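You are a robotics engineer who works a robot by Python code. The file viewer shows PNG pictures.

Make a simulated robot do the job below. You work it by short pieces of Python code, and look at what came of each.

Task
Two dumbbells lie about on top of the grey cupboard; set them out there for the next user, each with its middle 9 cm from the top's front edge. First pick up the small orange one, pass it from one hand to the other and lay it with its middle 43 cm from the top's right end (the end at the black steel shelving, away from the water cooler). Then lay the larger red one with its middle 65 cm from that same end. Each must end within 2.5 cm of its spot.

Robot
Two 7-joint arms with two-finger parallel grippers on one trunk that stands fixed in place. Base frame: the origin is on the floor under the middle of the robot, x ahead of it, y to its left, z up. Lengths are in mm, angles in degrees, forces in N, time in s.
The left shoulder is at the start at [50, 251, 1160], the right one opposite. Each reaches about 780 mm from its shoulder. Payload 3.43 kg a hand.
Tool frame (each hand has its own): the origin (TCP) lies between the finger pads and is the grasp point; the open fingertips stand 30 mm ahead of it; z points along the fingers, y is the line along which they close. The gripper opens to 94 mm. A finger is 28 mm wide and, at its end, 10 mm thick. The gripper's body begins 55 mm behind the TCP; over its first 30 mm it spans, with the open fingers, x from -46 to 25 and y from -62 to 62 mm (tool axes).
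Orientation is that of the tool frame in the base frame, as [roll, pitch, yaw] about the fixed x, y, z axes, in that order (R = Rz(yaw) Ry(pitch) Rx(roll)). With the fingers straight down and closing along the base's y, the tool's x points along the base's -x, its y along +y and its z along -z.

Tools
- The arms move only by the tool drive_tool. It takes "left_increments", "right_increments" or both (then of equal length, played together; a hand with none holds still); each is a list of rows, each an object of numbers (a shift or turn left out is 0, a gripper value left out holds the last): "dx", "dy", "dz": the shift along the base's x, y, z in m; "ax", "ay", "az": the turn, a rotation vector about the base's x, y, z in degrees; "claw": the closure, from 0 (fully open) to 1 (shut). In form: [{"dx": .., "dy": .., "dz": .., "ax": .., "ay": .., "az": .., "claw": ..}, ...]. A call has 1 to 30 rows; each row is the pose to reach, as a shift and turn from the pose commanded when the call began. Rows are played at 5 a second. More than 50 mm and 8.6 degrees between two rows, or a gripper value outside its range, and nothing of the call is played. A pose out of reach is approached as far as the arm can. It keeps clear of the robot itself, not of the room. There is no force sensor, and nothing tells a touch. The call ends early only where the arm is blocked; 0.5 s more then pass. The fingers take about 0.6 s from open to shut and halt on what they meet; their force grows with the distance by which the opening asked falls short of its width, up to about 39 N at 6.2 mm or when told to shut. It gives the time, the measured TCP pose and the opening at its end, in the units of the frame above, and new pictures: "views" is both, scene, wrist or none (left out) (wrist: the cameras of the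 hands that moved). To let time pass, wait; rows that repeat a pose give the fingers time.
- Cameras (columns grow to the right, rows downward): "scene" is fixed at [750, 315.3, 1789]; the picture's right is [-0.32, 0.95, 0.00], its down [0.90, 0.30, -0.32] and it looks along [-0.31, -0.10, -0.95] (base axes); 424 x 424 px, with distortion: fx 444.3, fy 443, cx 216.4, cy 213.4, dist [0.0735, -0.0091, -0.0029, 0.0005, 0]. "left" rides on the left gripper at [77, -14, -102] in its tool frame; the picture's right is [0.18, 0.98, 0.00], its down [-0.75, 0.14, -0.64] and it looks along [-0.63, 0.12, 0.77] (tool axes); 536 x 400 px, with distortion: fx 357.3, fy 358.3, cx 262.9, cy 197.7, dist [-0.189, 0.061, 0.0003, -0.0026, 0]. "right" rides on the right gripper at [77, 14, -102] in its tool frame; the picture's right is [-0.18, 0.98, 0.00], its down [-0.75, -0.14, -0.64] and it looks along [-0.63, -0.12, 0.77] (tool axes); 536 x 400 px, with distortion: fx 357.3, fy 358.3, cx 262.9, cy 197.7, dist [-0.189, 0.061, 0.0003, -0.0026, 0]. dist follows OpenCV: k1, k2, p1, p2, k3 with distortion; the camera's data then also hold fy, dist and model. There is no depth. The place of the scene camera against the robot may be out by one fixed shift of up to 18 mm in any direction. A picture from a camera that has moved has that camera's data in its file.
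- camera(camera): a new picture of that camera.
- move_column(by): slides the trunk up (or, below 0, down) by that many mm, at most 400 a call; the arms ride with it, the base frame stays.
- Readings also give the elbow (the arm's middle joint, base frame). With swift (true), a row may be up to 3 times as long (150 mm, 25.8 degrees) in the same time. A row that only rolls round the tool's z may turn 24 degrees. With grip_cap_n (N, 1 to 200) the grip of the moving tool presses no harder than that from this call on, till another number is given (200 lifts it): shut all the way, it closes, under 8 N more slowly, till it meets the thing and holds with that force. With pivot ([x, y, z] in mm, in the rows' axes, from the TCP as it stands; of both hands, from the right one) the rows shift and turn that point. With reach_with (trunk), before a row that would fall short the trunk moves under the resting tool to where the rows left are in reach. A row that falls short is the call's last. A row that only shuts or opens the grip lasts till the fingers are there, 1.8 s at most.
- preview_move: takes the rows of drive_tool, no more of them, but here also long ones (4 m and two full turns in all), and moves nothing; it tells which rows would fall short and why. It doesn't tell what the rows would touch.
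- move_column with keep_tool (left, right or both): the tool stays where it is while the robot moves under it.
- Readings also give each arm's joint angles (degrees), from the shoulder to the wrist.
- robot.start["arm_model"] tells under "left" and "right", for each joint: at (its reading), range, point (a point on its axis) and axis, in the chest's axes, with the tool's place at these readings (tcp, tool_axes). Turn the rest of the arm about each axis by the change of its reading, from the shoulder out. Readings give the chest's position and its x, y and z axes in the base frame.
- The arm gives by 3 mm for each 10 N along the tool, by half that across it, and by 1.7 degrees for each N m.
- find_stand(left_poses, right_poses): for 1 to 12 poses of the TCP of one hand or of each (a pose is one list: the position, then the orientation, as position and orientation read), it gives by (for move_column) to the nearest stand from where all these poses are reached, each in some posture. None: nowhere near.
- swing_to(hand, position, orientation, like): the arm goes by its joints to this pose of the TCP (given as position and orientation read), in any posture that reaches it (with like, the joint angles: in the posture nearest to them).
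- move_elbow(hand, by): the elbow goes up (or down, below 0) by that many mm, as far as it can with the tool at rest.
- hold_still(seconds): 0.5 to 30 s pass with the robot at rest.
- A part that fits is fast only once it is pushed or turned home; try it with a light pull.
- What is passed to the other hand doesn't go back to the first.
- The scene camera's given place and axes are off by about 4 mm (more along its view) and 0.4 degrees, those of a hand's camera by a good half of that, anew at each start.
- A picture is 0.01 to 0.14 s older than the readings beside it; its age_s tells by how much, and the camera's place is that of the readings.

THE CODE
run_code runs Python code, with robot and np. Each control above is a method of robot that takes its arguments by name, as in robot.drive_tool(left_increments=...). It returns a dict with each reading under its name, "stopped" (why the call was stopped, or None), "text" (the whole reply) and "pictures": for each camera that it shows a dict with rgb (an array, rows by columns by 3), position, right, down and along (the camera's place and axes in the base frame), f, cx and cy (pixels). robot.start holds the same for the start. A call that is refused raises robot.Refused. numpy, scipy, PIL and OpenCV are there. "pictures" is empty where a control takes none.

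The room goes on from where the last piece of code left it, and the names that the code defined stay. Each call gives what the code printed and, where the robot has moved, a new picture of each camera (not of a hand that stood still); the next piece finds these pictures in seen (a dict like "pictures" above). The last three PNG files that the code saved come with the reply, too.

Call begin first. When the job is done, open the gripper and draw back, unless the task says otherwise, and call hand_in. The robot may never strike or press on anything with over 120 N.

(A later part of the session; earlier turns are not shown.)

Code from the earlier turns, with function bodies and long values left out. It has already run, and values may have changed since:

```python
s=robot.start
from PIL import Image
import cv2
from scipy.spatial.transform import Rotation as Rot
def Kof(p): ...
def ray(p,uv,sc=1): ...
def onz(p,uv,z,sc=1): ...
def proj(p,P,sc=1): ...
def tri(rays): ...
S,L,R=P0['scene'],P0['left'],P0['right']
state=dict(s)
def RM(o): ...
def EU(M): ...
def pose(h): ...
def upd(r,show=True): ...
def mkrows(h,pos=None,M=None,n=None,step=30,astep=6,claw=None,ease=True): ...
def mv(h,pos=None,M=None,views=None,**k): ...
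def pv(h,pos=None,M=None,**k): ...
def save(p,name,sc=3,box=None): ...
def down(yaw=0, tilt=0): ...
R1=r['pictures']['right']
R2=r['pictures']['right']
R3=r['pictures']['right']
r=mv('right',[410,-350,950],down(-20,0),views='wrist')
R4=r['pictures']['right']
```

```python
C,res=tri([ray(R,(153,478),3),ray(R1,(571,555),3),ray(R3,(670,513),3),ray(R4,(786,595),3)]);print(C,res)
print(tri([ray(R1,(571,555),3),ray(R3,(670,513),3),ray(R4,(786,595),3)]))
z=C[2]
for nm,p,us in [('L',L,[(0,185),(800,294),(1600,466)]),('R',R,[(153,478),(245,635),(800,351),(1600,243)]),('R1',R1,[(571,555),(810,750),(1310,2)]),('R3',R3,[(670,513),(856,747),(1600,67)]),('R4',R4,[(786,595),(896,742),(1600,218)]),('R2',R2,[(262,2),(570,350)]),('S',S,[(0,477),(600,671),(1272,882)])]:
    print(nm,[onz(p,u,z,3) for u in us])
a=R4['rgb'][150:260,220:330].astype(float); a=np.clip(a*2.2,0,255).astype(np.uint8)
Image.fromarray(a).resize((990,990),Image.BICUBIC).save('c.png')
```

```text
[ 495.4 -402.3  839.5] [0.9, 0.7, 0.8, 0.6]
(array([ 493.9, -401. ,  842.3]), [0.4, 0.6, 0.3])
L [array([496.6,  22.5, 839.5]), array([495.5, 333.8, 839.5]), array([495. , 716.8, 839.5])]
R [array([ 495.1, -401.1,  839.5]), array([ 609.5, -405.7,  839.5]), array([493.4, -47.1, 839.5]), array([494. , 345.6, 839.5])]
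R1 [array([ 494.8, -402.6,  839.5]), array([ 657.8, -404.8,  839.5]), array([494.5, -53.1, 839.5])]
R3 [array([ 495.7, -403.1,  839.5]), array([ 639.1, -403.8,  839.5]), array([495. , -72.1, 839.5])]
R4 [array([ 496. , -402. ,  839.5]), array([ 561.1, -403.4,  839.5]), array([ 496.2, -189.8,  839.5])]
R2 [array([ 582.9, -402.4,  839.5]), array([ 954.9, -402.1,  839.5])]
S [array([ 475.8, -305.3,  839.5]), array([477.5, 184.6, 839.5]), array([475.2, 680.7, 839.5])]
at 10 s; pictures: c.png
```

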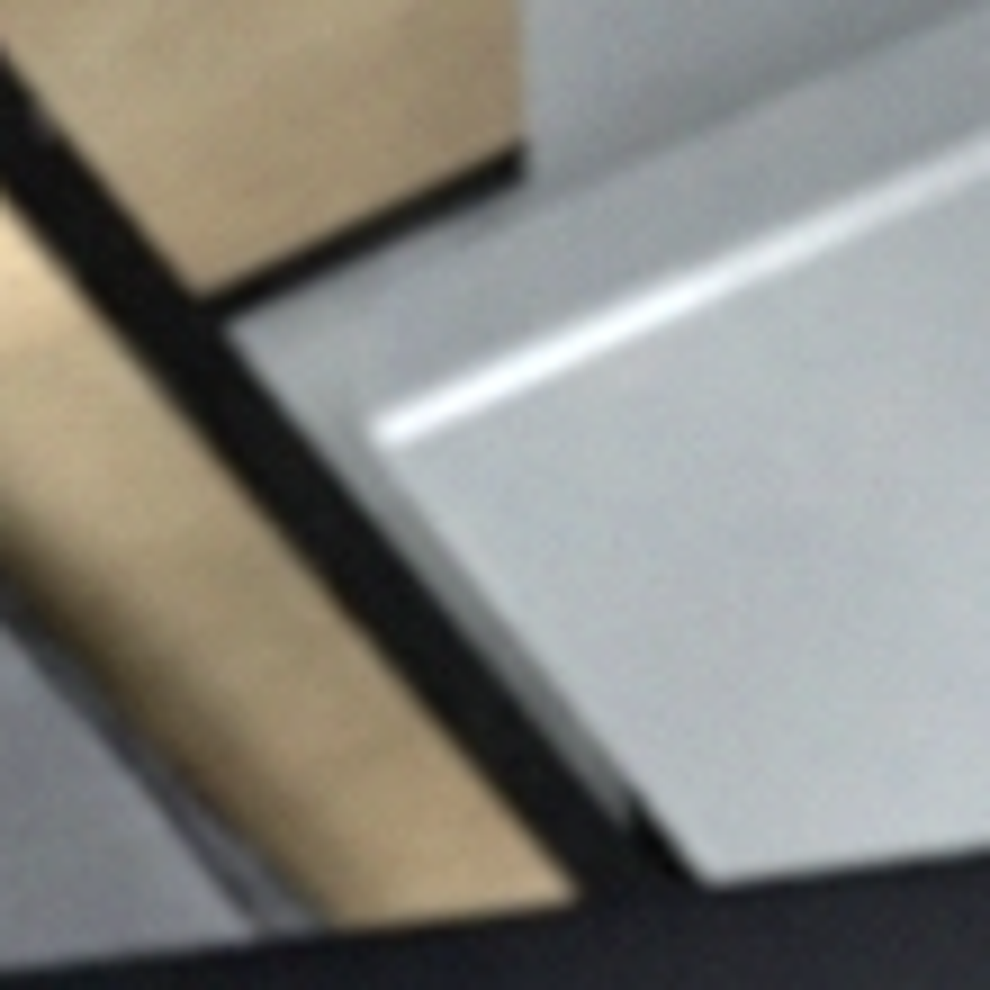

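```python
r=mv('right',[380,-220,1080],down(0,0))
from scipy.optimize import least_squares
AM=s['arm_model']
def fk(h,q,zc=1159.5,full=False):
    m=AM[h];Rr=np.eye(3);t=np.zeros(3);pts=[]
    for i in range(7):
        p=np.array(m['point'][i]);a=np.array(m['axis'][i]);a=a/np.linalg.norm(a)
        pts.append(Rr@p+t+[0.4,-0.3,zc])
        Ri=Rot.from_rotvec(a*np.radians(q[i]-m['at'][i])).as_matrix()
        t=Rr@(p-Ri@p)+t;Rr=Rr@Ri
    P=Rr@np.array(m['tcp'])+t+[0.4,-0.3,zc];M=Rr@np.array(m['tool_axes']).T
    return (P,M,pts) if full else (P,M)
def ik(h,P,M,q0,zc=1159.5,w=0.02,marg=4):
    rg=np.array(AM[h]['range']);lo=rg[:,0]+marg;hi=rg[:,1]-marg
    q0=np.clip(q0,lo+1e-3,hi-1e-3)
    def f(q):
        p,m=fk(h,q,zc);return np.r_[p-P,3*Rot.from_matrix(m@M.T).as_rotvec(degrees=True),w*(q-q0)]
    r=least_squares(f,q0,bounds=(lo,hi));return r.x,float(np.linalg.norm(r.fun[:6]))
for h in('left','right'):
    P,M,pts=fk(h,state[h+'_joint angles'],state['chest position'][2],True);print(P,EU(M),pts[3],pts[5])
    for e in (2,10,20,30,40):
        P,M,pts=fk(h,[0,0,0,e,0,0,0],full=True);print(e,np.linalg.norm(pts[5]-pts[1]),pts[3],P,EU(M))
print(state['chest position'])
ql=np.array(state['left_joint angles'])
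for zc in (1160,1100,1050):
  for tilt in (15,25,35):
    for nm,P,yaw in [('or',[630,140,878],-8),('red',[660,457,880],6)]:
        q,e=ik('left',np.array(P),down(yaw,tilt),ql,zc);print(zc,tilt,nm,q,round(e,1),fk('left',q,zc,True)[2][3])
```

```text
t 12.1 stopped None
  left [404.1, 312.6, 1117.5] [-179.9, 0.0, -179.9] w 93.9 q [-25.6, 133.7, 33.1, 104.9, 127.5, -80.5, 33.9] elb [154.6, 458.7, 1345.5]
  right [379.6, -218.5, 1081.4] [-179.7, 0.4, -179.9] w 94.0 q [112.0, 50.6, -93.4, 114.9, -71.9, 96.5, -115.3] elb [238.2, -468.9, 1231.5]
[ 403.8  312.  1117. ] [180.  -0. 180.] [ 157.7  458.4 1342.7] [ 403.9  311.9 1307. ]
2 586.2298057726864 [ 70.4 250.8 861.9] [ 67.1 250.7 383.5] [-180.    2. -180.]
10 586.8783175729665 [ 70.4 250.8 861.9] [133.7 250.7 387.7] [-180.   10. -180.]
20 583.6702158593843 [ 70.4 250.8 861.9] [215.1 250.7 405.9] [-180.   20. -180.]
30 576.0212391614821 [ 70.4 250.8 861.9] [292.1 250.7 437.9] [-180.   30. -180.]
40 563.9896498268706 [ 70.4 250.8 861.9] [362.3 250.7 482.8] [-180.   40. -180.]
[ 379.3 -218.8 1081.4] [-179.8    0.3 -179.8] [ 240.2 -468.7 1232.8] [ 378.4 -218.2 1271.4]
2 586.1831690404658 [  70.3 -251.4  861.9] [  67.  -251.4  383.5] [-180.    2.  180.]
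10 586.8330412342876 [  70.3 -251.4  861.9] [ 133.6 -251.4  387.7] [-180.   10.  180.]
20 583.6269399040301 [  70.3 -251.4  861.9] [ 215.  -251.4  405.9] [-180.   20.  180.]
30 575.9802822911242 [  70.3 -251.4  861.9] [ 292.  -251.4  437.9] [-180.   30. -180.]
40 563.9513126497181 [  70.3 -251.4  861.9] [ 362.2 -251.4  482.9] [-180.   40. -180.]
[0.3, 1.6, 1157.4]
1160 15 or [-62.  143.   38.7  98.3  93.8 -24.7  48.6] 140.5 [ 274.2  419.9 1261.4]
1160 15 red [-62.  143.   14.2  70.2 137.5 -24.3   7.9] 85.9 [ 271.9  426.  1255.8]
1160 25 or [-62.  143.   37.6 100.   79.3 -21.1  60.8] 132.0 [ 274.1  420.2 1261.1]
1160 25 red [-62.  143.   12.6  72.4 134.  -16.3  11.7] 73.9 [ 271.7  426.4 1255.6]
1160 35 or [-62.  143.   36.3 101.7  60.1 -18.9  77.8] 126.5 [ 274.1  420.5 1260.7]
1160 35 red [-62.  143.   10.9  74.9 121.1  -7.9  24.9] 65.7 [ 271.5  426.9 1255.3]
1100 15 or [-62.  143.   45.5  95.5  97.5 -32.   44.9] 114.8 [ 274.4  418.5 1203.3]
1100 15 red [-62.  143.   20.2  63.  136.7 -35.1   6. ] 59.8 [ 272.7  424.4 1197. ]
1100 25 or [-62.  143.   44.3  97.6  85.3 -27.7  54.8] 103.9 [ 274.4  418.8 1202.9]
1100 25 red [-62.  143.   18.4  65.2 135.5 -26.7   7.9] 44.1 [ 272.5  424.9 1196.6]
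1100 35 or [-62.  143.   42.8  99.7  69.  -24.4  68.8] 96.1 [ 274.3  419.1 1202.5]
1100 35 red [-62.  143.   16.2  68.  131.3 -16.7  12.8] 31.5 [ 272.2  425.5 1196.2]
1050 15 or [-62.  143.   51.8  92.8  99.7 -39.2  42.5] 99.2 [ 274.4  417.4 1155.1]
1050 15 red [-62.  143.   26.7  56.4 134.2 -45.4   5. ] 45.2 [ 273.4  422.7 1148.4]
1050 25 or [-62.  143.   50.7  95.1  89.3 -34.5  50.5] 86.4 [ 274.4  417.6 1154.8]
1050 25 red [-62.  143.   24.9  58.2 134.  -37.4   6.1] 26.8 [ 273.2  423.2 1148. ]
1050 35 or [-62.  143.   49.1  97.6  75.3 -30.5  62.1] 76.3 [ 274.4  417.9 1154.3]
1050 35 red [-62.  143.   22.6  60.8 132.8 -27.7   8.3] 10.7 [ 273.   423.8 1147.5]
at 12 s; pictures: scene, right
```

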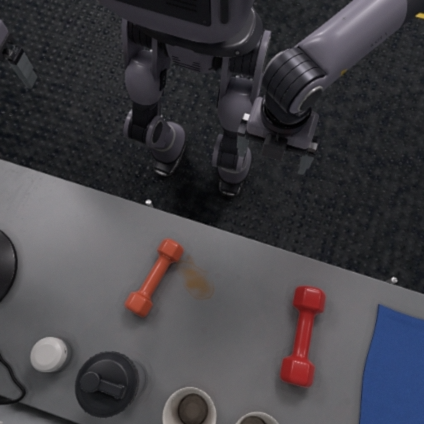

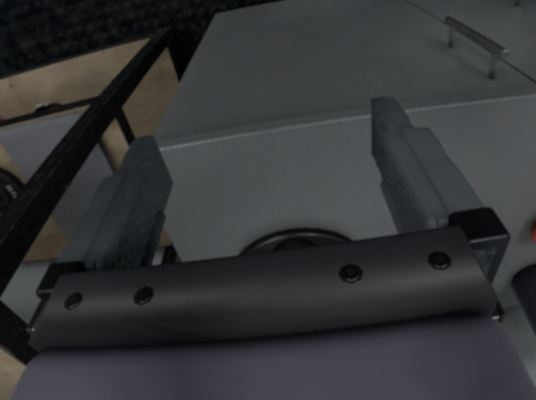

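```python
rng=np.random.default_rng(0)
def branches(h,P,M,zc,N=40):
    rg=np.array(AM[h]['range']);out={}
    for i in range(N):
        q,e=ik(h,np.array(P,float),M,rng.uniform(rg[:,0],rg[:,1]),zc,w=0.002)
        if e<1: out.setdefault((q[1]>90,q[5]>0,q[2]>0,q[4]>0),[]).append(q)
    return out
for nm,P,M,zc in [('now',[404,312,1117],down(0,0),1157),('or',[640,140,878],down(-8,20),1060),('red',[660,457,880],down(6,28),1060)]:
    print(nm)
    for k,v in branches('left',P,M,zc).items():
        for q in v[:3]:print(k,q,fk('left',q,zc,True)[2][3])
```

```text
now
(np.False_, np.True_, np.False_, np.False_) [ 103.3   59.9  -77.7  104.9  -76.7  111.  -131.8] [ 211.4  498.3 1199.5]
(np.False_, np.True_, np.False_, np.False_) [ 103.3   59.9  -77.7  104.9  -76.7  111.  -131.8] [ 211.4  498.3 1199.5]
(np.False_, np.True_, np.False_, np.False_) [ 111.2   60.4  -87.7  104.9  -74.1  107.1 -132.9] [ 203.6  499.5 1217.2]
(np.True_, np.True_, np.True_, np.False_) [ -19.3  143.    20.6  104.8  -42.8   72.6 -153.5] [ 148.   424.3 1379.1]
(np.False_, np.False_, np.False_, np.True_) [ 103.3   59.8  -77.7  104.9  103.3 -111.    48.2] [ 211.4  498.3 1199.5]
(np.False_, np.False_, np.False_, np.True_) [ 103.3   59.8  -77.7  104.9  103.3 -111.    48.2] [ 211.4  498.3 1199.5]
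(np.False_, np.False_, np.False_, np.True_) [ 103.3   59.8  -77.7  104.9  103.3 -111.    48.2] [ 211.4  498.3 1199.5]
(np.True_, np.False_, np.True_, np.True_) [-20.7 140.3  23.8 104.8 134.4 -74.7  28.7] [ 150.3  434.8 1369.5]
(np.True_, np.False_, np.True_, np.True_) [-28.1 131.3  37.4 104.8 125.  -83.   35.7] [ 161.2  466.4 1330.8]
(np.True_, np.False_, np.True_, np.True_) [ -55.6  120.4   75.5  104.8  110.5 -100.5   44.9] [ 191.2  497.7 1247.4]
or
(np.False_, np.True_, np.False_, np.False_) [  97.    15.8 -105.8   56.4  -87.7   65.4 -146.1] [ 340.5  313.2 1090.4]
(np.False_, np.True_, np.False_, np.False_) [  71.5   10.1  -49.    56.4 -136.1   89.9 -156. ] [334.9 288.2 978.7]
(np.False_, np.True_, np.False_, np.False_) [ 111.9    5.8 -143.    56.4  -49.2   48.4 -154. ] [ 332.3  268.5 1155.9]
(np.False_, np.False_, np.False_, np.True_) [  97.6   15.6 -107.1   56.4   93.5  -64.8   33.9] [ 340.4  312.4 1093. ]
(np.False_, np.False_, np.False_, np.True_) [ 103.    13.4 -119.1   56.4  104.5  -59.1   32.9] [ 338.7  302.7 1116.3]
(np.False_, np.False_, np.False_, np.True_) [ 92.7  16.6 -96.5  56.4  84.3 -69.8  33.8] [ 341.1  316.7 1071.4]
(np.False_, np.False_, np.False_, np.False_) [ 61.4 -12.3  -0.2  56.4  -6.4 -98.2  -0.1] [315.2 187.4 938.1]
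(np.False_, np.False_, np.True_, np.False_) [ 62.1 -19.   12.9  56.4 -20.1 -96.6  -7. ] [309.5 158.1 945. ]
red
(np.False_, np.True_, np.True_, np.True_) [ 88.6  -1.2  89.9  44.6 109.1  67.2 138.8] [ 348.3  264.4 1052.7]
(np.False_, np.True_, np.True_, np.True_) [103.5   4.2 129.9  44.6  68.6  50.8 139.2] [ 340.9  287.8 1116.6]
(np.False_, np.True_, np.True_, np.True_) [ 96.1   0.  109.   44.6  90.8  59.5 137.3] [ 347.   269.7 1085.2]
(np.False_, np.False_, np.False_, np.True_) [ 65.6  26.8 -11.3  44.6  25.5 -82.   -5.9] [302.  381.6 967.5]
(np.False_, np.False_, np.False_, np.True_) [ 89.6  42.6 -92.3  44.6  87.3 -60.3   9.2] [ 282.9  437.6 1057.5]
(np.False_, np.False_, np.False_, np.True_) [  97.7   41.3 -113.3   44.6  103.1  -53.9    8.5] [ 285.2  433.2 1083.9]
(np.False_, np.False_, np.True_, np.False_) [ 95.3  -0.2 106.8  44.6 -87.  -60.4 -42.7] [ 347.4  268.6 1081.5]
(np.False_, np.False_, np.True_, np.False_) [ 93.   -0.8 101.   44.6 -81.5 -62.8 -42.4] [ 348.   266.3 1071.9]
(np.False_, np.False_, np.True_, np.False_) [ 71.9   6.   43.6  44.6 -27.7 -81.5 -28.5] [334.8 295.8 982. ]
(np.False_, np.False_, np.True_, np.True_) [ 66.   16.2  15.4  44.6   0.1 -84.4 -16.7] [318.  338.8 962. ]
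(np.False_, np.False_, np.True_, np.True_) [ 65.2  20.6   4.5  44.6  10.7 -84.  -12.1] [311.2 356.8 961.5]
at 12 s; pictures: none, as the robot has not moved
```

```python
ql=np.array(state['left_joint angles'])
Pt=np.array([430,312,1110.]);Mt=down(0,15)
qt,e=ik('left',Pt,Mt,np.array([103,60,-85,105,103,-100,48.]),1157);print(qt,e)
for t in np.linspace(0,1,11):
    P,M,pts=fk('left',ql+(qt-ql)*t,1157,True);print(round(t,1),P,M[:,2].round(2)*10,'elb',pts[3],'wr',pts[5])
```

```text
[106.7  64.1 -83.1 111.5  93.8 -97.6  47.7] 0.002167021191346455
0.0 [ 403.8  312.  1116.6] [ -0.   0. -10.] elb [ 157.7  458.4 1342.3] wr [ 403.9  311.9 1306.6]
0.1 [ 388.9  376.9 1133.9] [  0.7   0.  -10. ] elb [ 107.9  484.9 1332.6] wr [ 375.4  376.5 1323.5]
0.2 [ 368.7  424.9 1135.3] [ 1.2 -0.3 -9.9] elb [  67.8  507.4 1308. ] wr [ 345.6  430.3 1323.8]
0.3 [ 352.5  453.5 1122.8] [ 1.6 -0.8 -9.8] elb [  41.8  525.4 1273.2] wr [ 322.7  469.3 1309.8]
0.4 [ 346.2  462.5 1102.9] [ 1.8 -1.5 -9.7] elb [  32.4  538.4 1234.1] wr [ 312.2  490.9 1287.7]
0.5 [ 351.2  454.1 1083. ] [ 1.9 -2.1 -9.6] elb [  39.7  546.1 1197.3] wr [ 315.5  494.3 1265.3]
0.6 [ 365.2  431.9 1069.5] [ 1.9 -2.5 -9.5] elb [  61.5  548.6 1168.8] wr [ 330.   480.1 1249.9]
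0.7 [ 383.6  401.1 1065.6] [ 1.8 -2.6 -9.5] elb [  93.4  545.9 1153.2] wr [ 349.7  450.6 1245.9]
0.8 [ 402.2  367.4 1072. ] [ 1.8 -2.2 -9.6] elb [ 129.8  538.3 1153.6] wr [ 367.9  409.6 1254.1]
0.9 [ 418.   336.1 1087.3] [ 2.  -1.3 -9.7] elb [ 164.5  526.1 1170.3] wr [ 379.2  361.7 1271.5]
1.0 [ 430.  312. 1110.] [ 2.6 -0.  -9.7] elb [ 191.5  509.7 1201.9] wr [ 380.9  312.  1293.5]
at 12 s; pictures: none, as the robot has not moved
```

```python
r=robot.swing_to(hand='left',position=Pt.tolist(),orientation=EU(Mt).tolist(),like=qt.tolist());upd(r);print(r['text'])
```

```text
t 16.9 stopped None
  left [429.6, 312.0, 1110.0] [-180.0, 15.0, -180.0] w 93.9 q [101.3, 63.9, -77.3, 111.9, 92.0, -99.3, 47.9] elb [196.7, 512.9, 1195.8]
  right [379.6, -218.5, 1081.1] [-179.8, 0.3, 180.0] w 94.0 q [111.3, 50.8, -93.4, 115.1, -72.5, 96.1, -115.2] elb [241.5, -467.3, 1233.1]
time_s: 16.9
left_position: [429.6, 312.0, 1110.0]
left_orientation: [-180.0, 15.0, -180.0]
left_grip_width: 93.9
left_joint angles: [101.3, 63.9, -77.3, 111.9, 92.0, -99.3, 47.9]
left_elbow: [196.7, 512.9, 1195.8]
right_position: [379.6, -218.5, 1081.1]
right_orientation: [-179.8, 0.3, 180.0]
right_grip_width: 94.0
right_joint angles: [111.3, 50.8, -93.4, 115.1, -72.5, 96.1, -115.2]
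right_elbow: [241.5, -467.3, 1233.1]
trunk travel left (down, up): [-375.0, 57.0]
chest position: [0.1, -0.1, 1161.5]
chest axes: [[1.0, 0.0, 0.0001], [0.0, 1.0, -0.0001], [-0.0001, 0.0001, 1.0]]
at 17 s; pictures: scene, left
```

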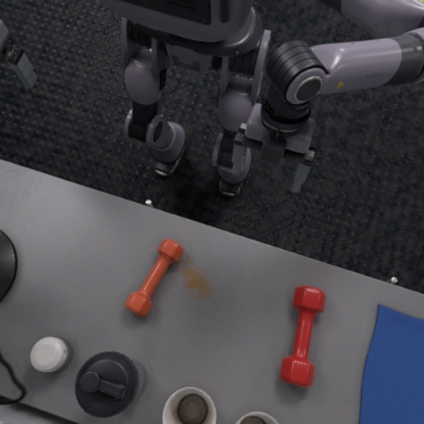

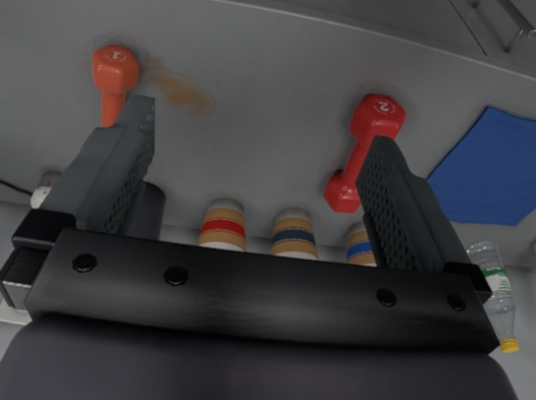

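```python
L1=seen['left']
upd(robot.move_column(by=-90))
r=mv('left',[500,420,1030],down(6,10),views='wrist');L2=r['pictures']['left'];save(L2,'L2')
r=mv('left',[490,270,1030],down(-35,8),views='wrist');L3=r['pictures']['left'];save(L3,'L3')
r=mv('left',[520,150,1010],down(-8,10),views='wrist');L4=r['pictures']['left'];save(L4,'L4')
```

```text
t 18.6 stopped None
  left [429.8, 312.5, 1021.0] [-179.9, 15.0, -180.0] w 93.9 q [103.5, 63.9, -79.6, 111.6, 92.8, -98.6, 47.8] elb [193.2, 509.2, 1107.8]
  right [379.0, -217.7, 991.2] [-179.8, 0.4, -179.9] w 94.0 q [112.3, 50.7, -94.2, 115.0, -72.0, 95.9, -115.3] elb [240.3, -468.3, 1146.2]
t 20.3 stopped None
  left [501.2, 420.7, 1029.2] [-179.9, 9.9, -174.0] w 93.9 q [102.4, 59.7, -79.9, 80.4, 88.3, -102.7, 26.4] elb [212.7, 496.4, 1109.3]
  right [379.0, -217.7, 990.7] [-179.8, 0.3, 180.0] w 94.0 q [112.2, 50.7, -94.2, 115.0, -72.0, 95.8, -115.3] elb [240.3, -468.3, 1146.2]
t 22.7 stopped None
  left [488.5, 268.8, 1029.3] [179.8, 8.2, 145.1] w 93.9 q [101.7, 47.6, -78.3, 89.7, 96.6, -102.2, 8.9] elb [258.5, 457.4, 1115.2]
  right [379.6, -218.3, 990.4] [-179.8, 0.3, 180.0] w 94.0 q [112.4, 50.6, -94.1, 114.9, -71.8, 96.0, -115.3] elb [240.6, -471.4, 1147.2]
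t 24.5 stopped None
  left [520.2, 150.3, 1010.6] [179.8, 9.7, 171.8] w 93.9 q [102.5, 28.2, -83.8, 82.5, 92.2, -96.9, 46.6] elb [314.2, 375.2, 1126.1]
  right [379.8, -218.5, 990.4] [-179.8, 0.3, 180.0] w 94.0 q [112.4, 50.6, -94.1, 114.8, -71.8, 96.1, -115.4] elb [241.4, -467.2, 1145.7]
at 24 s; pictures: scene, right, left, L2.png, L3.png, L4.png
```

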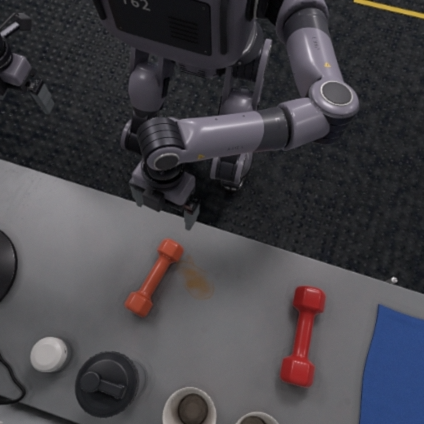

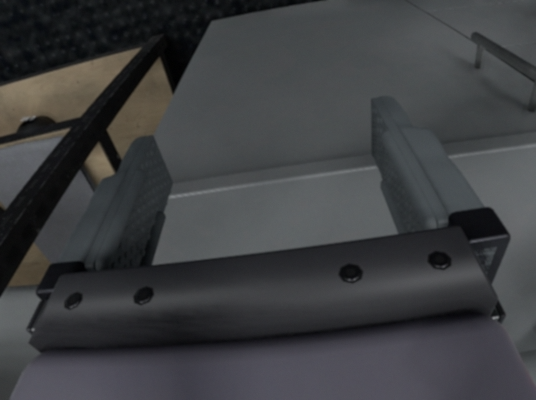

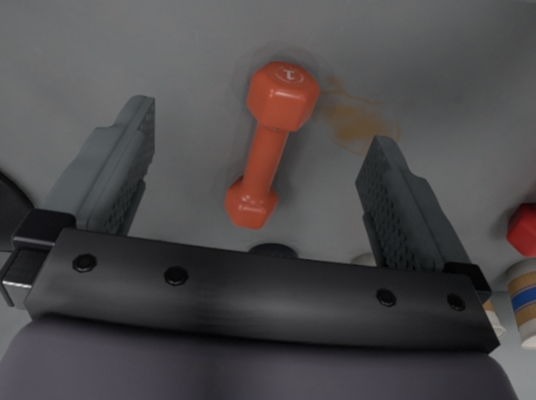

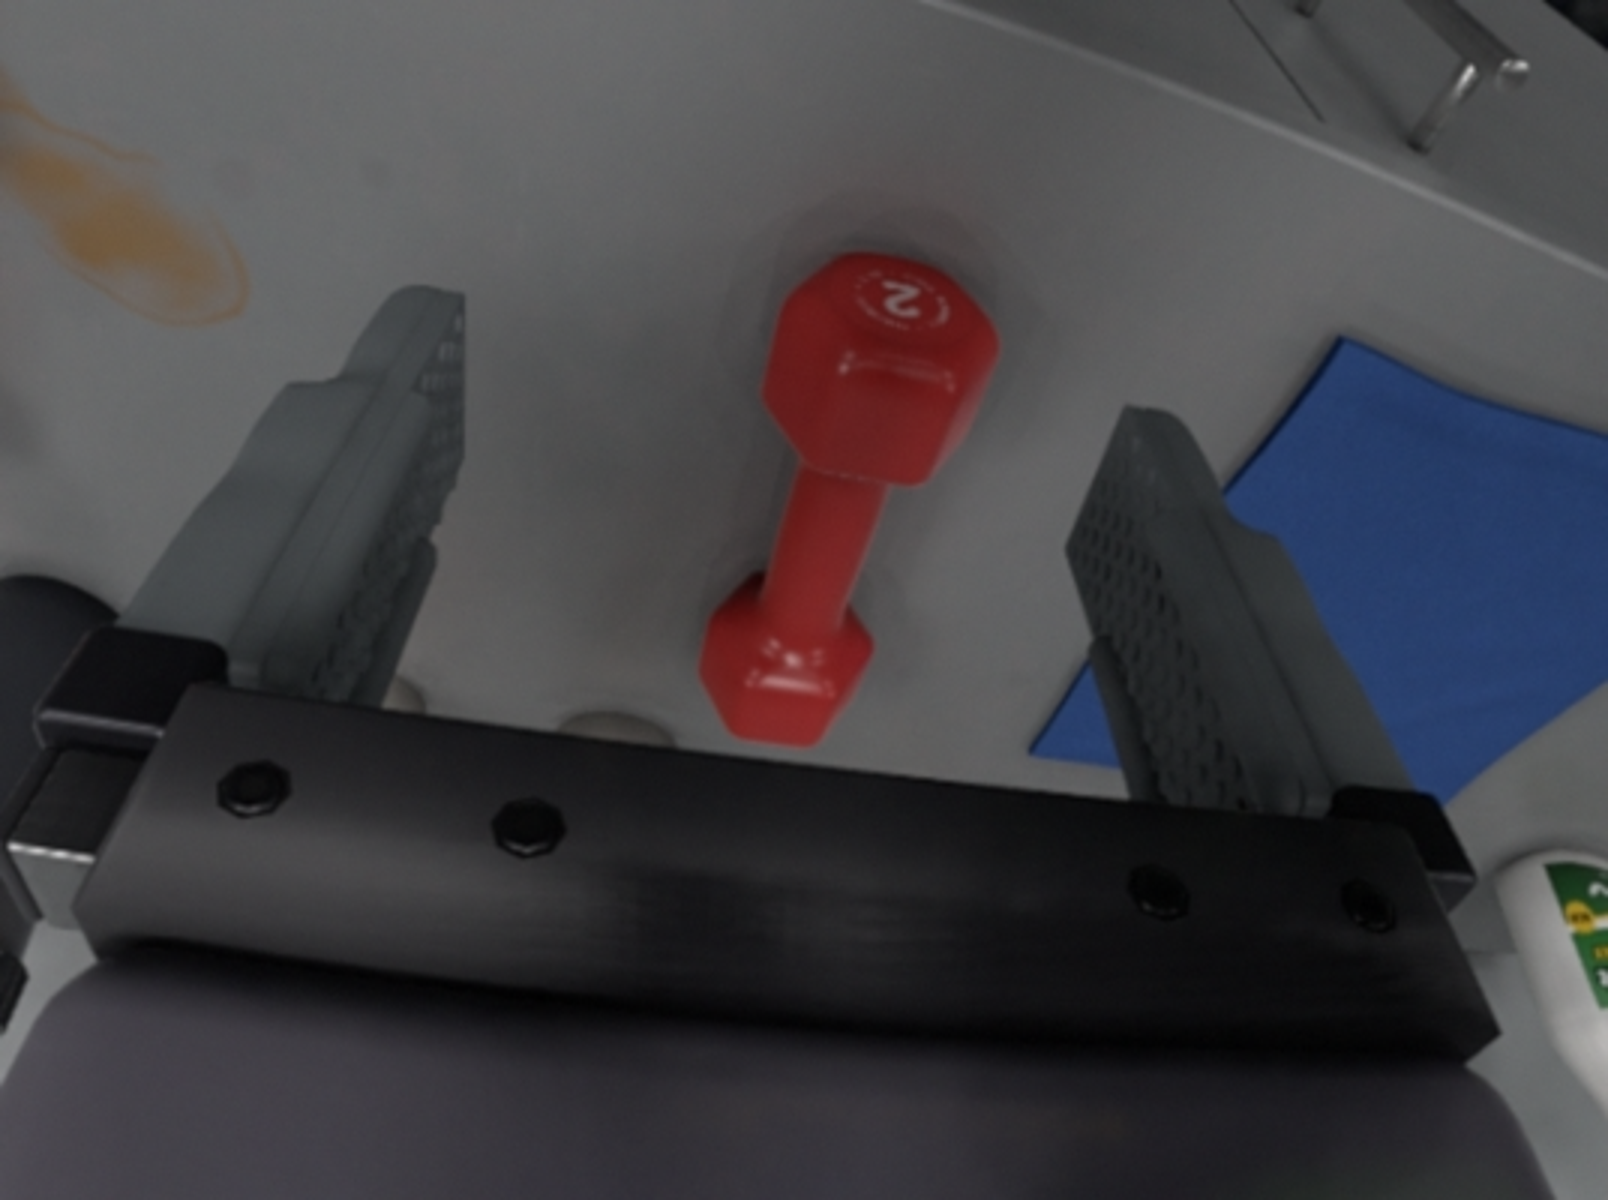

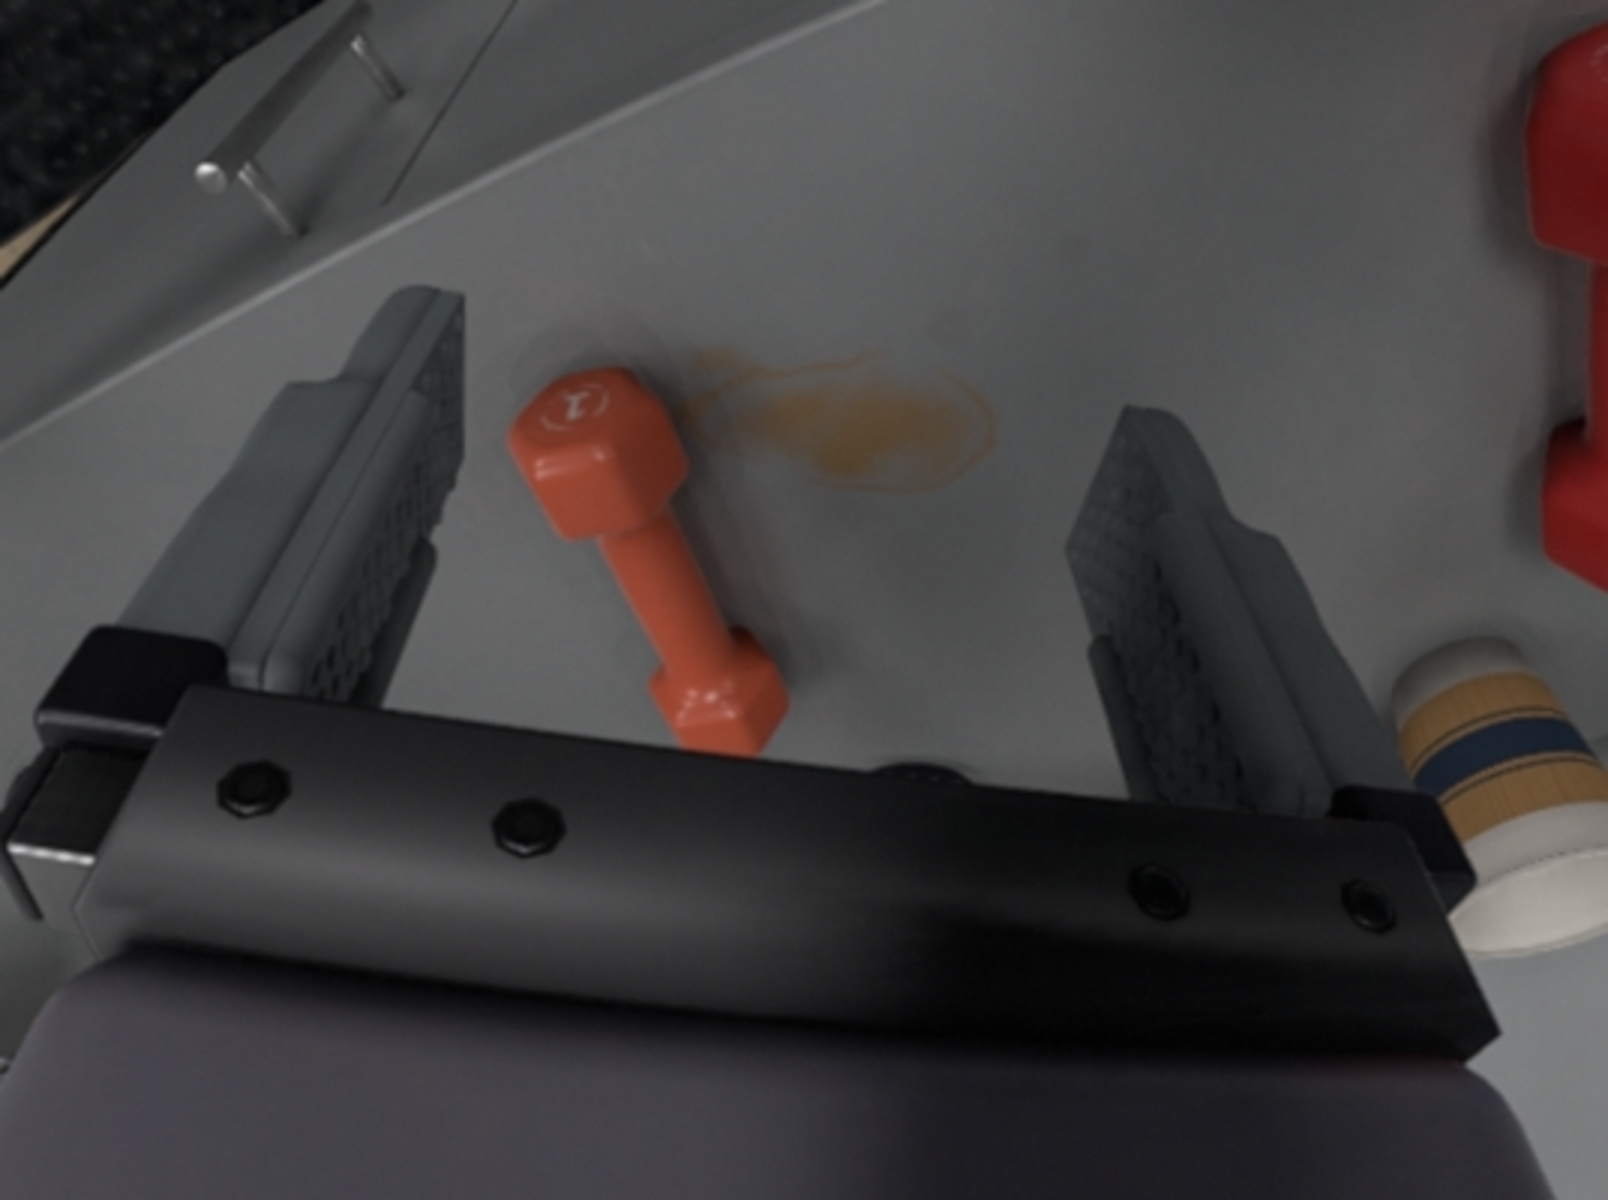

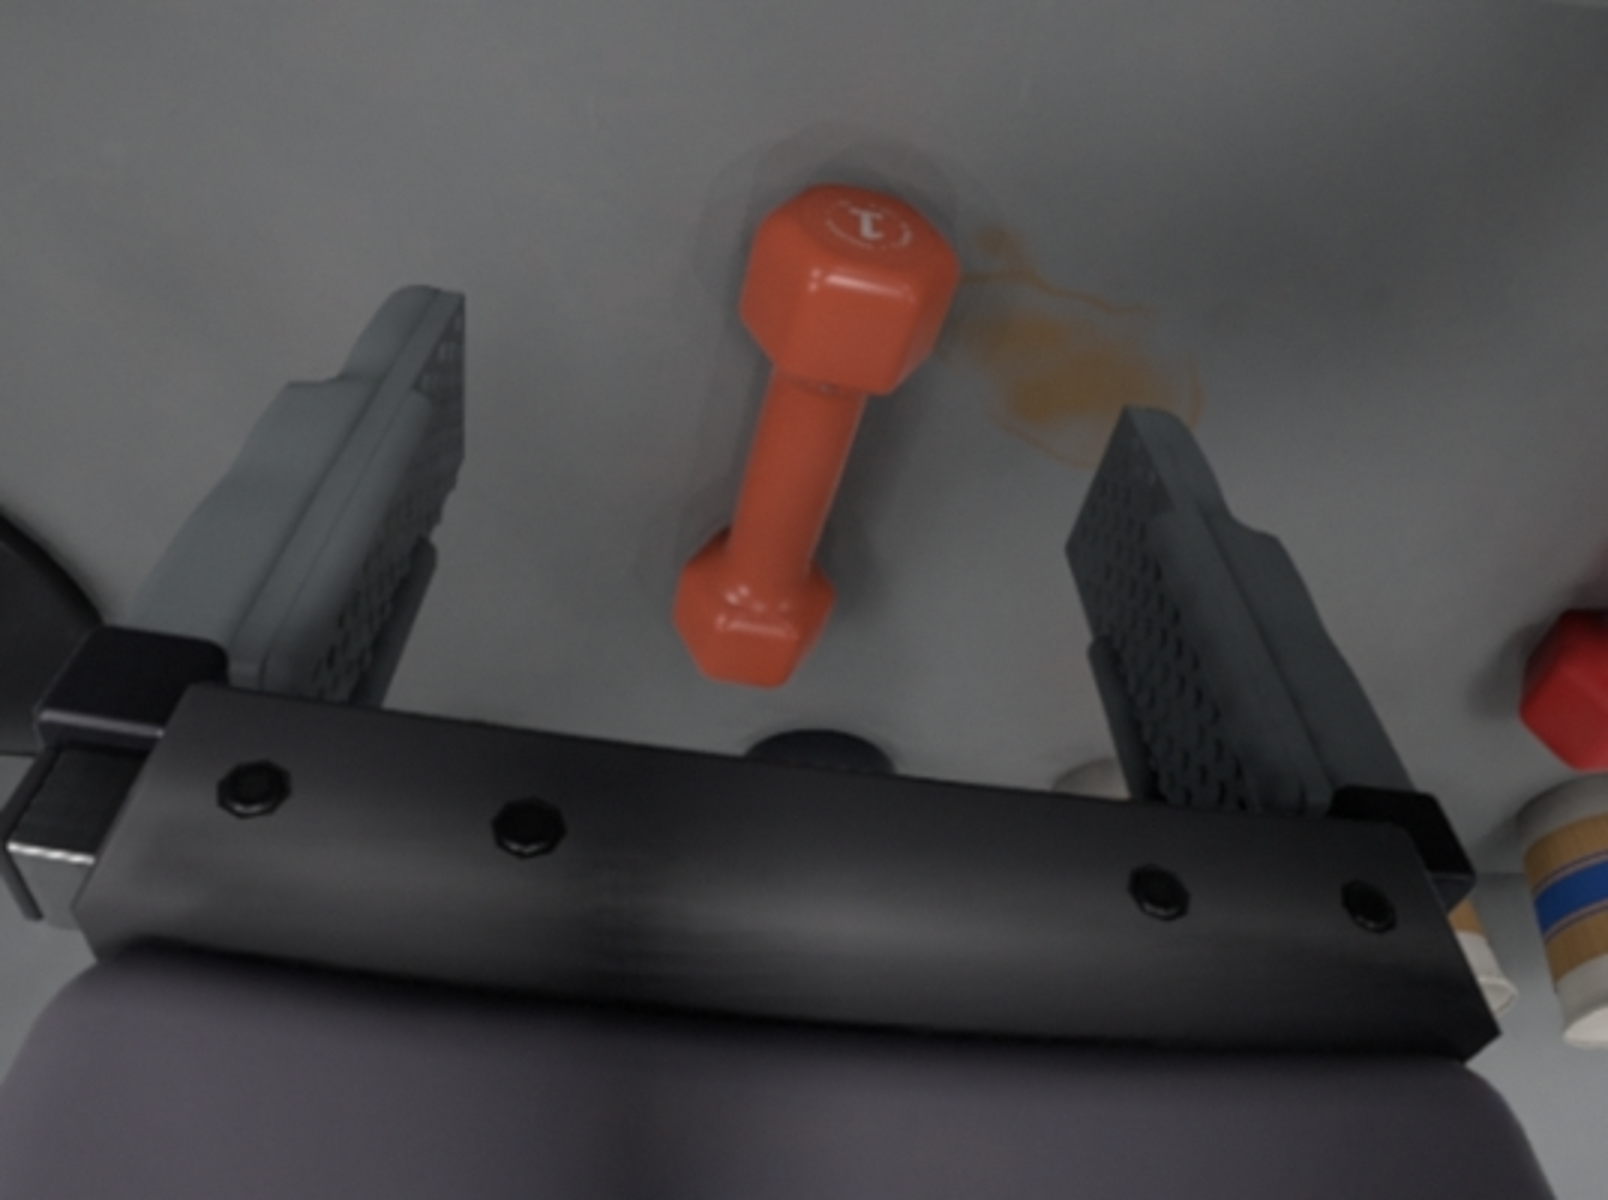

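```python
from scipy import ndimage as ndi
from scipy.spatial import ConvexHull
def contour_pts(p,near,col=None):
    a=p['rgb'].astype(float);red=(a[...,0]-np.maximum(a[...,1],a[...,2]))
    rel=red/(a[...,0]+10)
    U=4
    rr=cv2.resize(red,None,fx=U,fy=U,interpolation=cv2.INTER_CUBIC);rl=cv2.resize(rel,None,fx=U,fy=U,interpolation=cv2.INTER_CUBIC)
    mx=ndi.maximum_filter(cv2.GaussianBlur(rr,(0,0),2),size=4*U+1)
    m=(rr>0.5*mx)&(ndi.maximum_filter(rl,size=3*U+1)>0.42)&(rr>12)
    m=ndi.binary_fill_holes(m)
    cs,_=cv2.findContours(m.astype(np.uint8),cv2.RETR_EXTERNAL,cv2.CHAIN_APPROX_NONE)
    c0=proj(p,near,U)[0];cs=[c for c in cs if len(c)>60]
    c=max(cs,key=lambda c:cv2.pointPolygonTest(c,(float(c0[0]),float(c0[1])),True))
    c=(c[::5,0,:]+0.5)/U-0.5
    k=(c[:,0]>2)&(c[:,1]>2)&(c[:,0]<a.shape[1]-3)&(c[:,1]<a.shape[0]-3)
    return c[k]
def db_parts(shape):
    Lh,g,af,rh,ch=shape  # half length, half gap between heads, half across flats, handle radius, chamfer
    ang=np.radians(np.array([[a-3,a+3] for a in range(0,360,60)]).ravel())
    rc=af/np.cos(np.radians(27));parts=[]
    ring=lambda x,r,an:np.c_[np.full(len(an),x),r*np.cos(an),r*np.sin(an)]
    an=np.linspace(0,2*np.pi,20,endpoint=False)
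    for sg in(-1,1):
        parts.append(np.r_[ring(sg*Lh,af*0.72,an),ring(sg*(Lh-ch),rc,ang),ring(sg*(g+ch),rc,ang),ring(sg*g,af*0.72,an)])
    parts.append(np.r_[ring(-g-2,rh,an),ring(g+2,rh,an)])
    return parts
def sdist(pts,poly):
    a=poly;b=np.roll(poly,-1,0);e=b-a
    d=pts[:,None]-a[None];t=np.clip((d*e).sum(2)/((e*e).sum(1)+1e-9),0,1)
    dist=np.linalg.norm(d-t[...,None]*e,axis=2).min(1)
    cr=e[None,:,0]*d[...,1]-e[None,:,1]*d[...,0]
    return np.where((cr>=0).all(1),-dist,dist)
def hulls(p,C,M,shape):
    out=[]
    for v in db_parts(shape):
        uv=proj(p,v@M.T+C);out.append(uv[ConvexHull(uv).vertices])
    return out
def resid(p,pts,C,M,shape): return np.min([sdist(pts,h) for h in hulls(p,C,M,shape)],0)
Rz=lambda a:Rot.from_euler('z',a,degrees=True).as_matrix()
def overlay(p,C,M,shape,name,pts=None,sc=3):
    im=cv2.resize(p['rgb'],None,fx=sc,fy=sc,interpolation=cv2.INTER_CUBIC).copy()
    for h in hulls(p,C,M,shape): cv2.polylines(im,[np.round((h+.5)*sc-.5).astype(np.int32)],True,(0,255,0),1)
    if pts is not None:
        for u in pts: cv2.circle(im,tuple(np.round((u+.5)*sc-.5).astype(int)),1,(0,255,255),-1)
    Image.fromarray(im).save(name+'.png')
def shifted(p,d): q=dict(p);q['position']=p['position']+np.array(d);return q
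SS=seen['scene']
vo=[(p,contour_pts(p,[590,145,863])) for p in (L1,L3,L4)]
vr=[(p,contour_pts(p,[600,452,868])) for p in (L,L1,L2)]
so=contour_pts(SS,[628,141,882]);sr=contour_pts(SS,[644,457,890])
def f(x):
    o=[];Co,yo,sho=x[0:3],x[3],x[4:9];Cr,yr,shr=x[9:12],x[12],x[13:18];d=x[18:21]
    for p,c in vo:o.append(resid(p,c,Co,Rz(yo),sho))
    for p,c in vr:o.append(resid(p,c,Cr,Rz(yr),shr))
    o.append(resid(shifted(SS,d),so,Co,Rz(yo),sho));o.append(resid(shifted(SS,d),sr,Cr,Rz(yr),shr))
    return np.concatenate(o)
x0=np.r_[642,138,862,-8,88,48,21,13,5, 660,457,868,6,98,50,27,15,6, 17,0,0]
ft=least_squares(f,x0,loss='cauchy',f_scale=0.7);x=ft.x
print(x[:9],x[9:18],x[18:],np.median(abs(ft.fun)))
Co,yo,sho,Cr,yr,shr,dS=x[0:3],x[3],x[4:9],x[9:12],x[12],x[13:18],x[18:21]
overlay(L4,Co,Rz(yo),sho,'o1',vo[2][1],2);overlay(L2,Cr,Rz(yr),shr,'o2',vr[2][1],2);overlay(shifted(SS,dS),Co,Rz(yo),sho,'o3',so)
print([onz(shifted(S,dS),u,841,3) for u in [(0,477),(600,671),(1272,882)]])
```

```text
[636.1 151.  871.5 -10.1  82.5  43.5  22.4  13.2   6.8] [652.7 471.3 875.7   5.1  94.3  44.   27.1  14.5   8.8] [11.3 12.5 -2. ] 0.3141546263694281
[array([ 488.1, -290.6,  841. ]), array([489.8, 197.5, 841. ]), array([487.5, 691.8, 841. ])]
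at 24 s; pictures: o1.png, o2.png, o3.png
```

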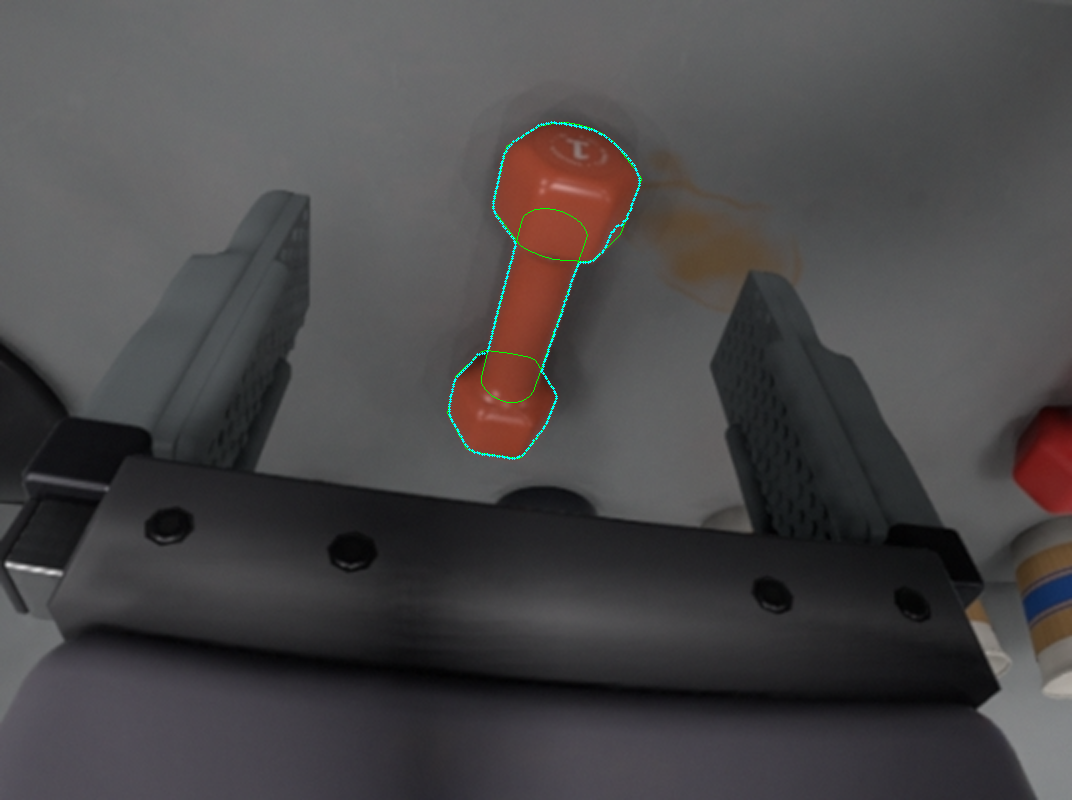

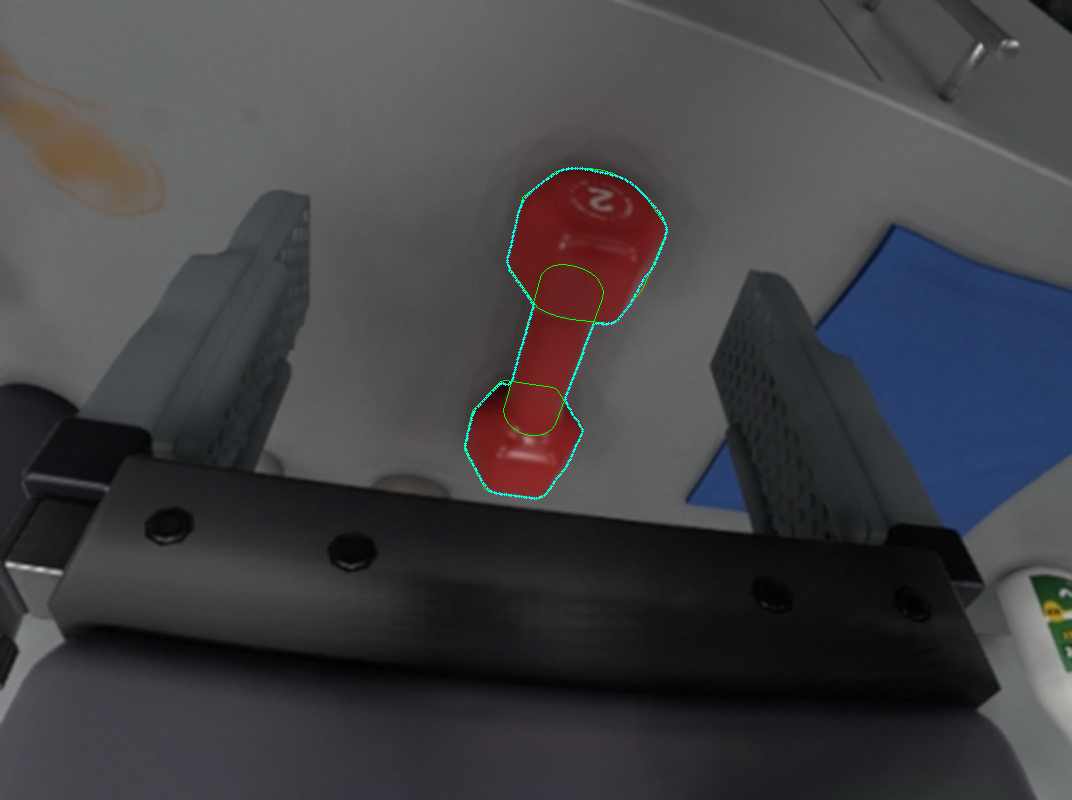

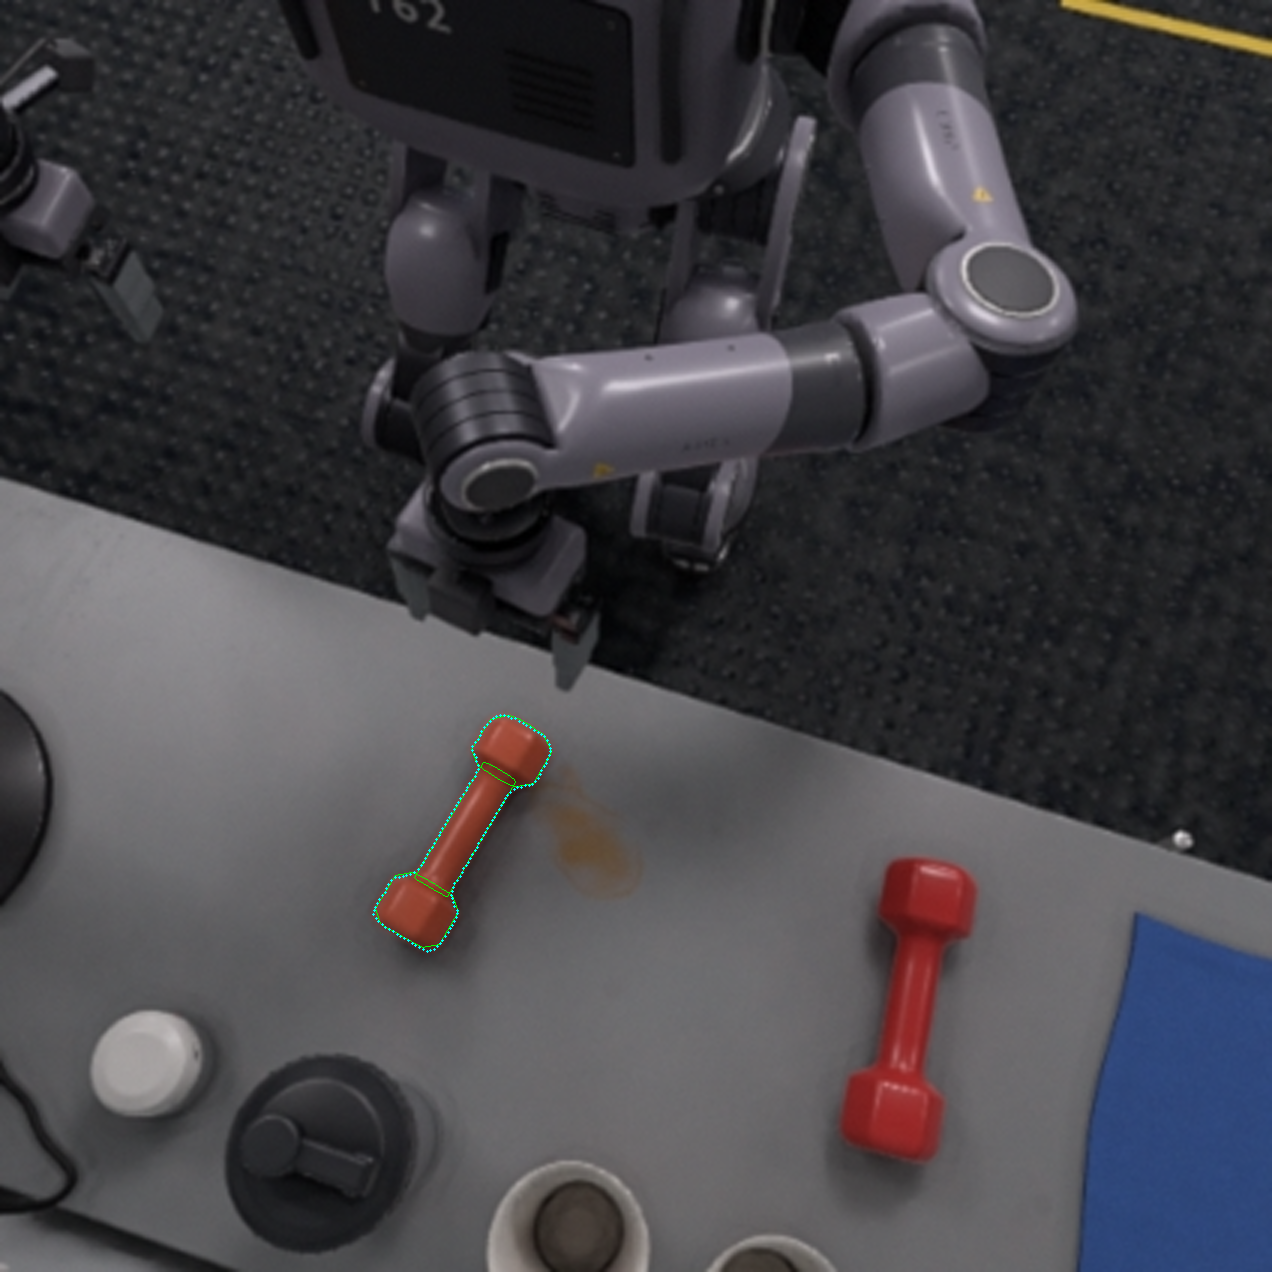

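```python
r=mv('left',[545,300,980],down(-70,10),views='wrist');L5=r['pictures']['left'];save(L5,'L5',2)
r=mv('left',[520,350,1000],down(45,12),views='wrist');L6=r['pictures']['left'];save(L6,'L6',2)
pv('right',[500,20,1000],down(45,12))
r=mv('right',[500,20,1000],down(45,12),views='wrist');R5=r['pictures']['right'];save(R5,'R5',2)
```

```text
t 27.7 stopped None
  left [546.0, 299.8, 980.0] [-179.5, 10.3, 110.3] w 93.9 q [95.2, 43.4, -79.4, 70.3, 96.1, -97.3, -41.2] elb [276.6, 440.9, 1094.3]
  right [379.8, -218.4, 990.3] [-179.8, 0.3, 180.0] w 94.0 q [112.2, 50.7, -94.2, 115.0, -72.0, 95.9, -115.4] elb [238.4, -468.6, 1143.9]
t 33.0 stopped None
  left [519.9, 350.3, 1000.0] [179.6, 12.0, -135.2] w 93.9 q [102.0, 49.5, -85.2, 83.5, 84.1, -102.7, 77.0] elb [251.9, 466.8, 1108.2]
  right [379.8, -218.4, 990.2] [-179.8, 0.3, 180.0] w 94.0 q [112.5, 50.6, -94.0, 114.7, -71.6, 96.2, -115.4] elb [238.6, -469.7, 1143.2]
every row is in reach
t 36.0 stopped None
  left [520.0, 350.1, 999.7] [179.5, 12.1, -135.4] w 93.9 q [101.7, 49.6, -85.3, 83.7, 84.0, -102.4, 77.0] elb [254.5, 467.6, 1112.7]
  right [499.0, 18.4, 1000.2] [179.7, 11.5, -135.0] w 94.0 q [105.4, 5.7, -89.7, 70.5, -80.0, 85.8, -159.5] elb [339.5, -260.9, 1150.6]
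at 36 s; pictures: scene, right, left, L5.png, L6.png, R5.png
```

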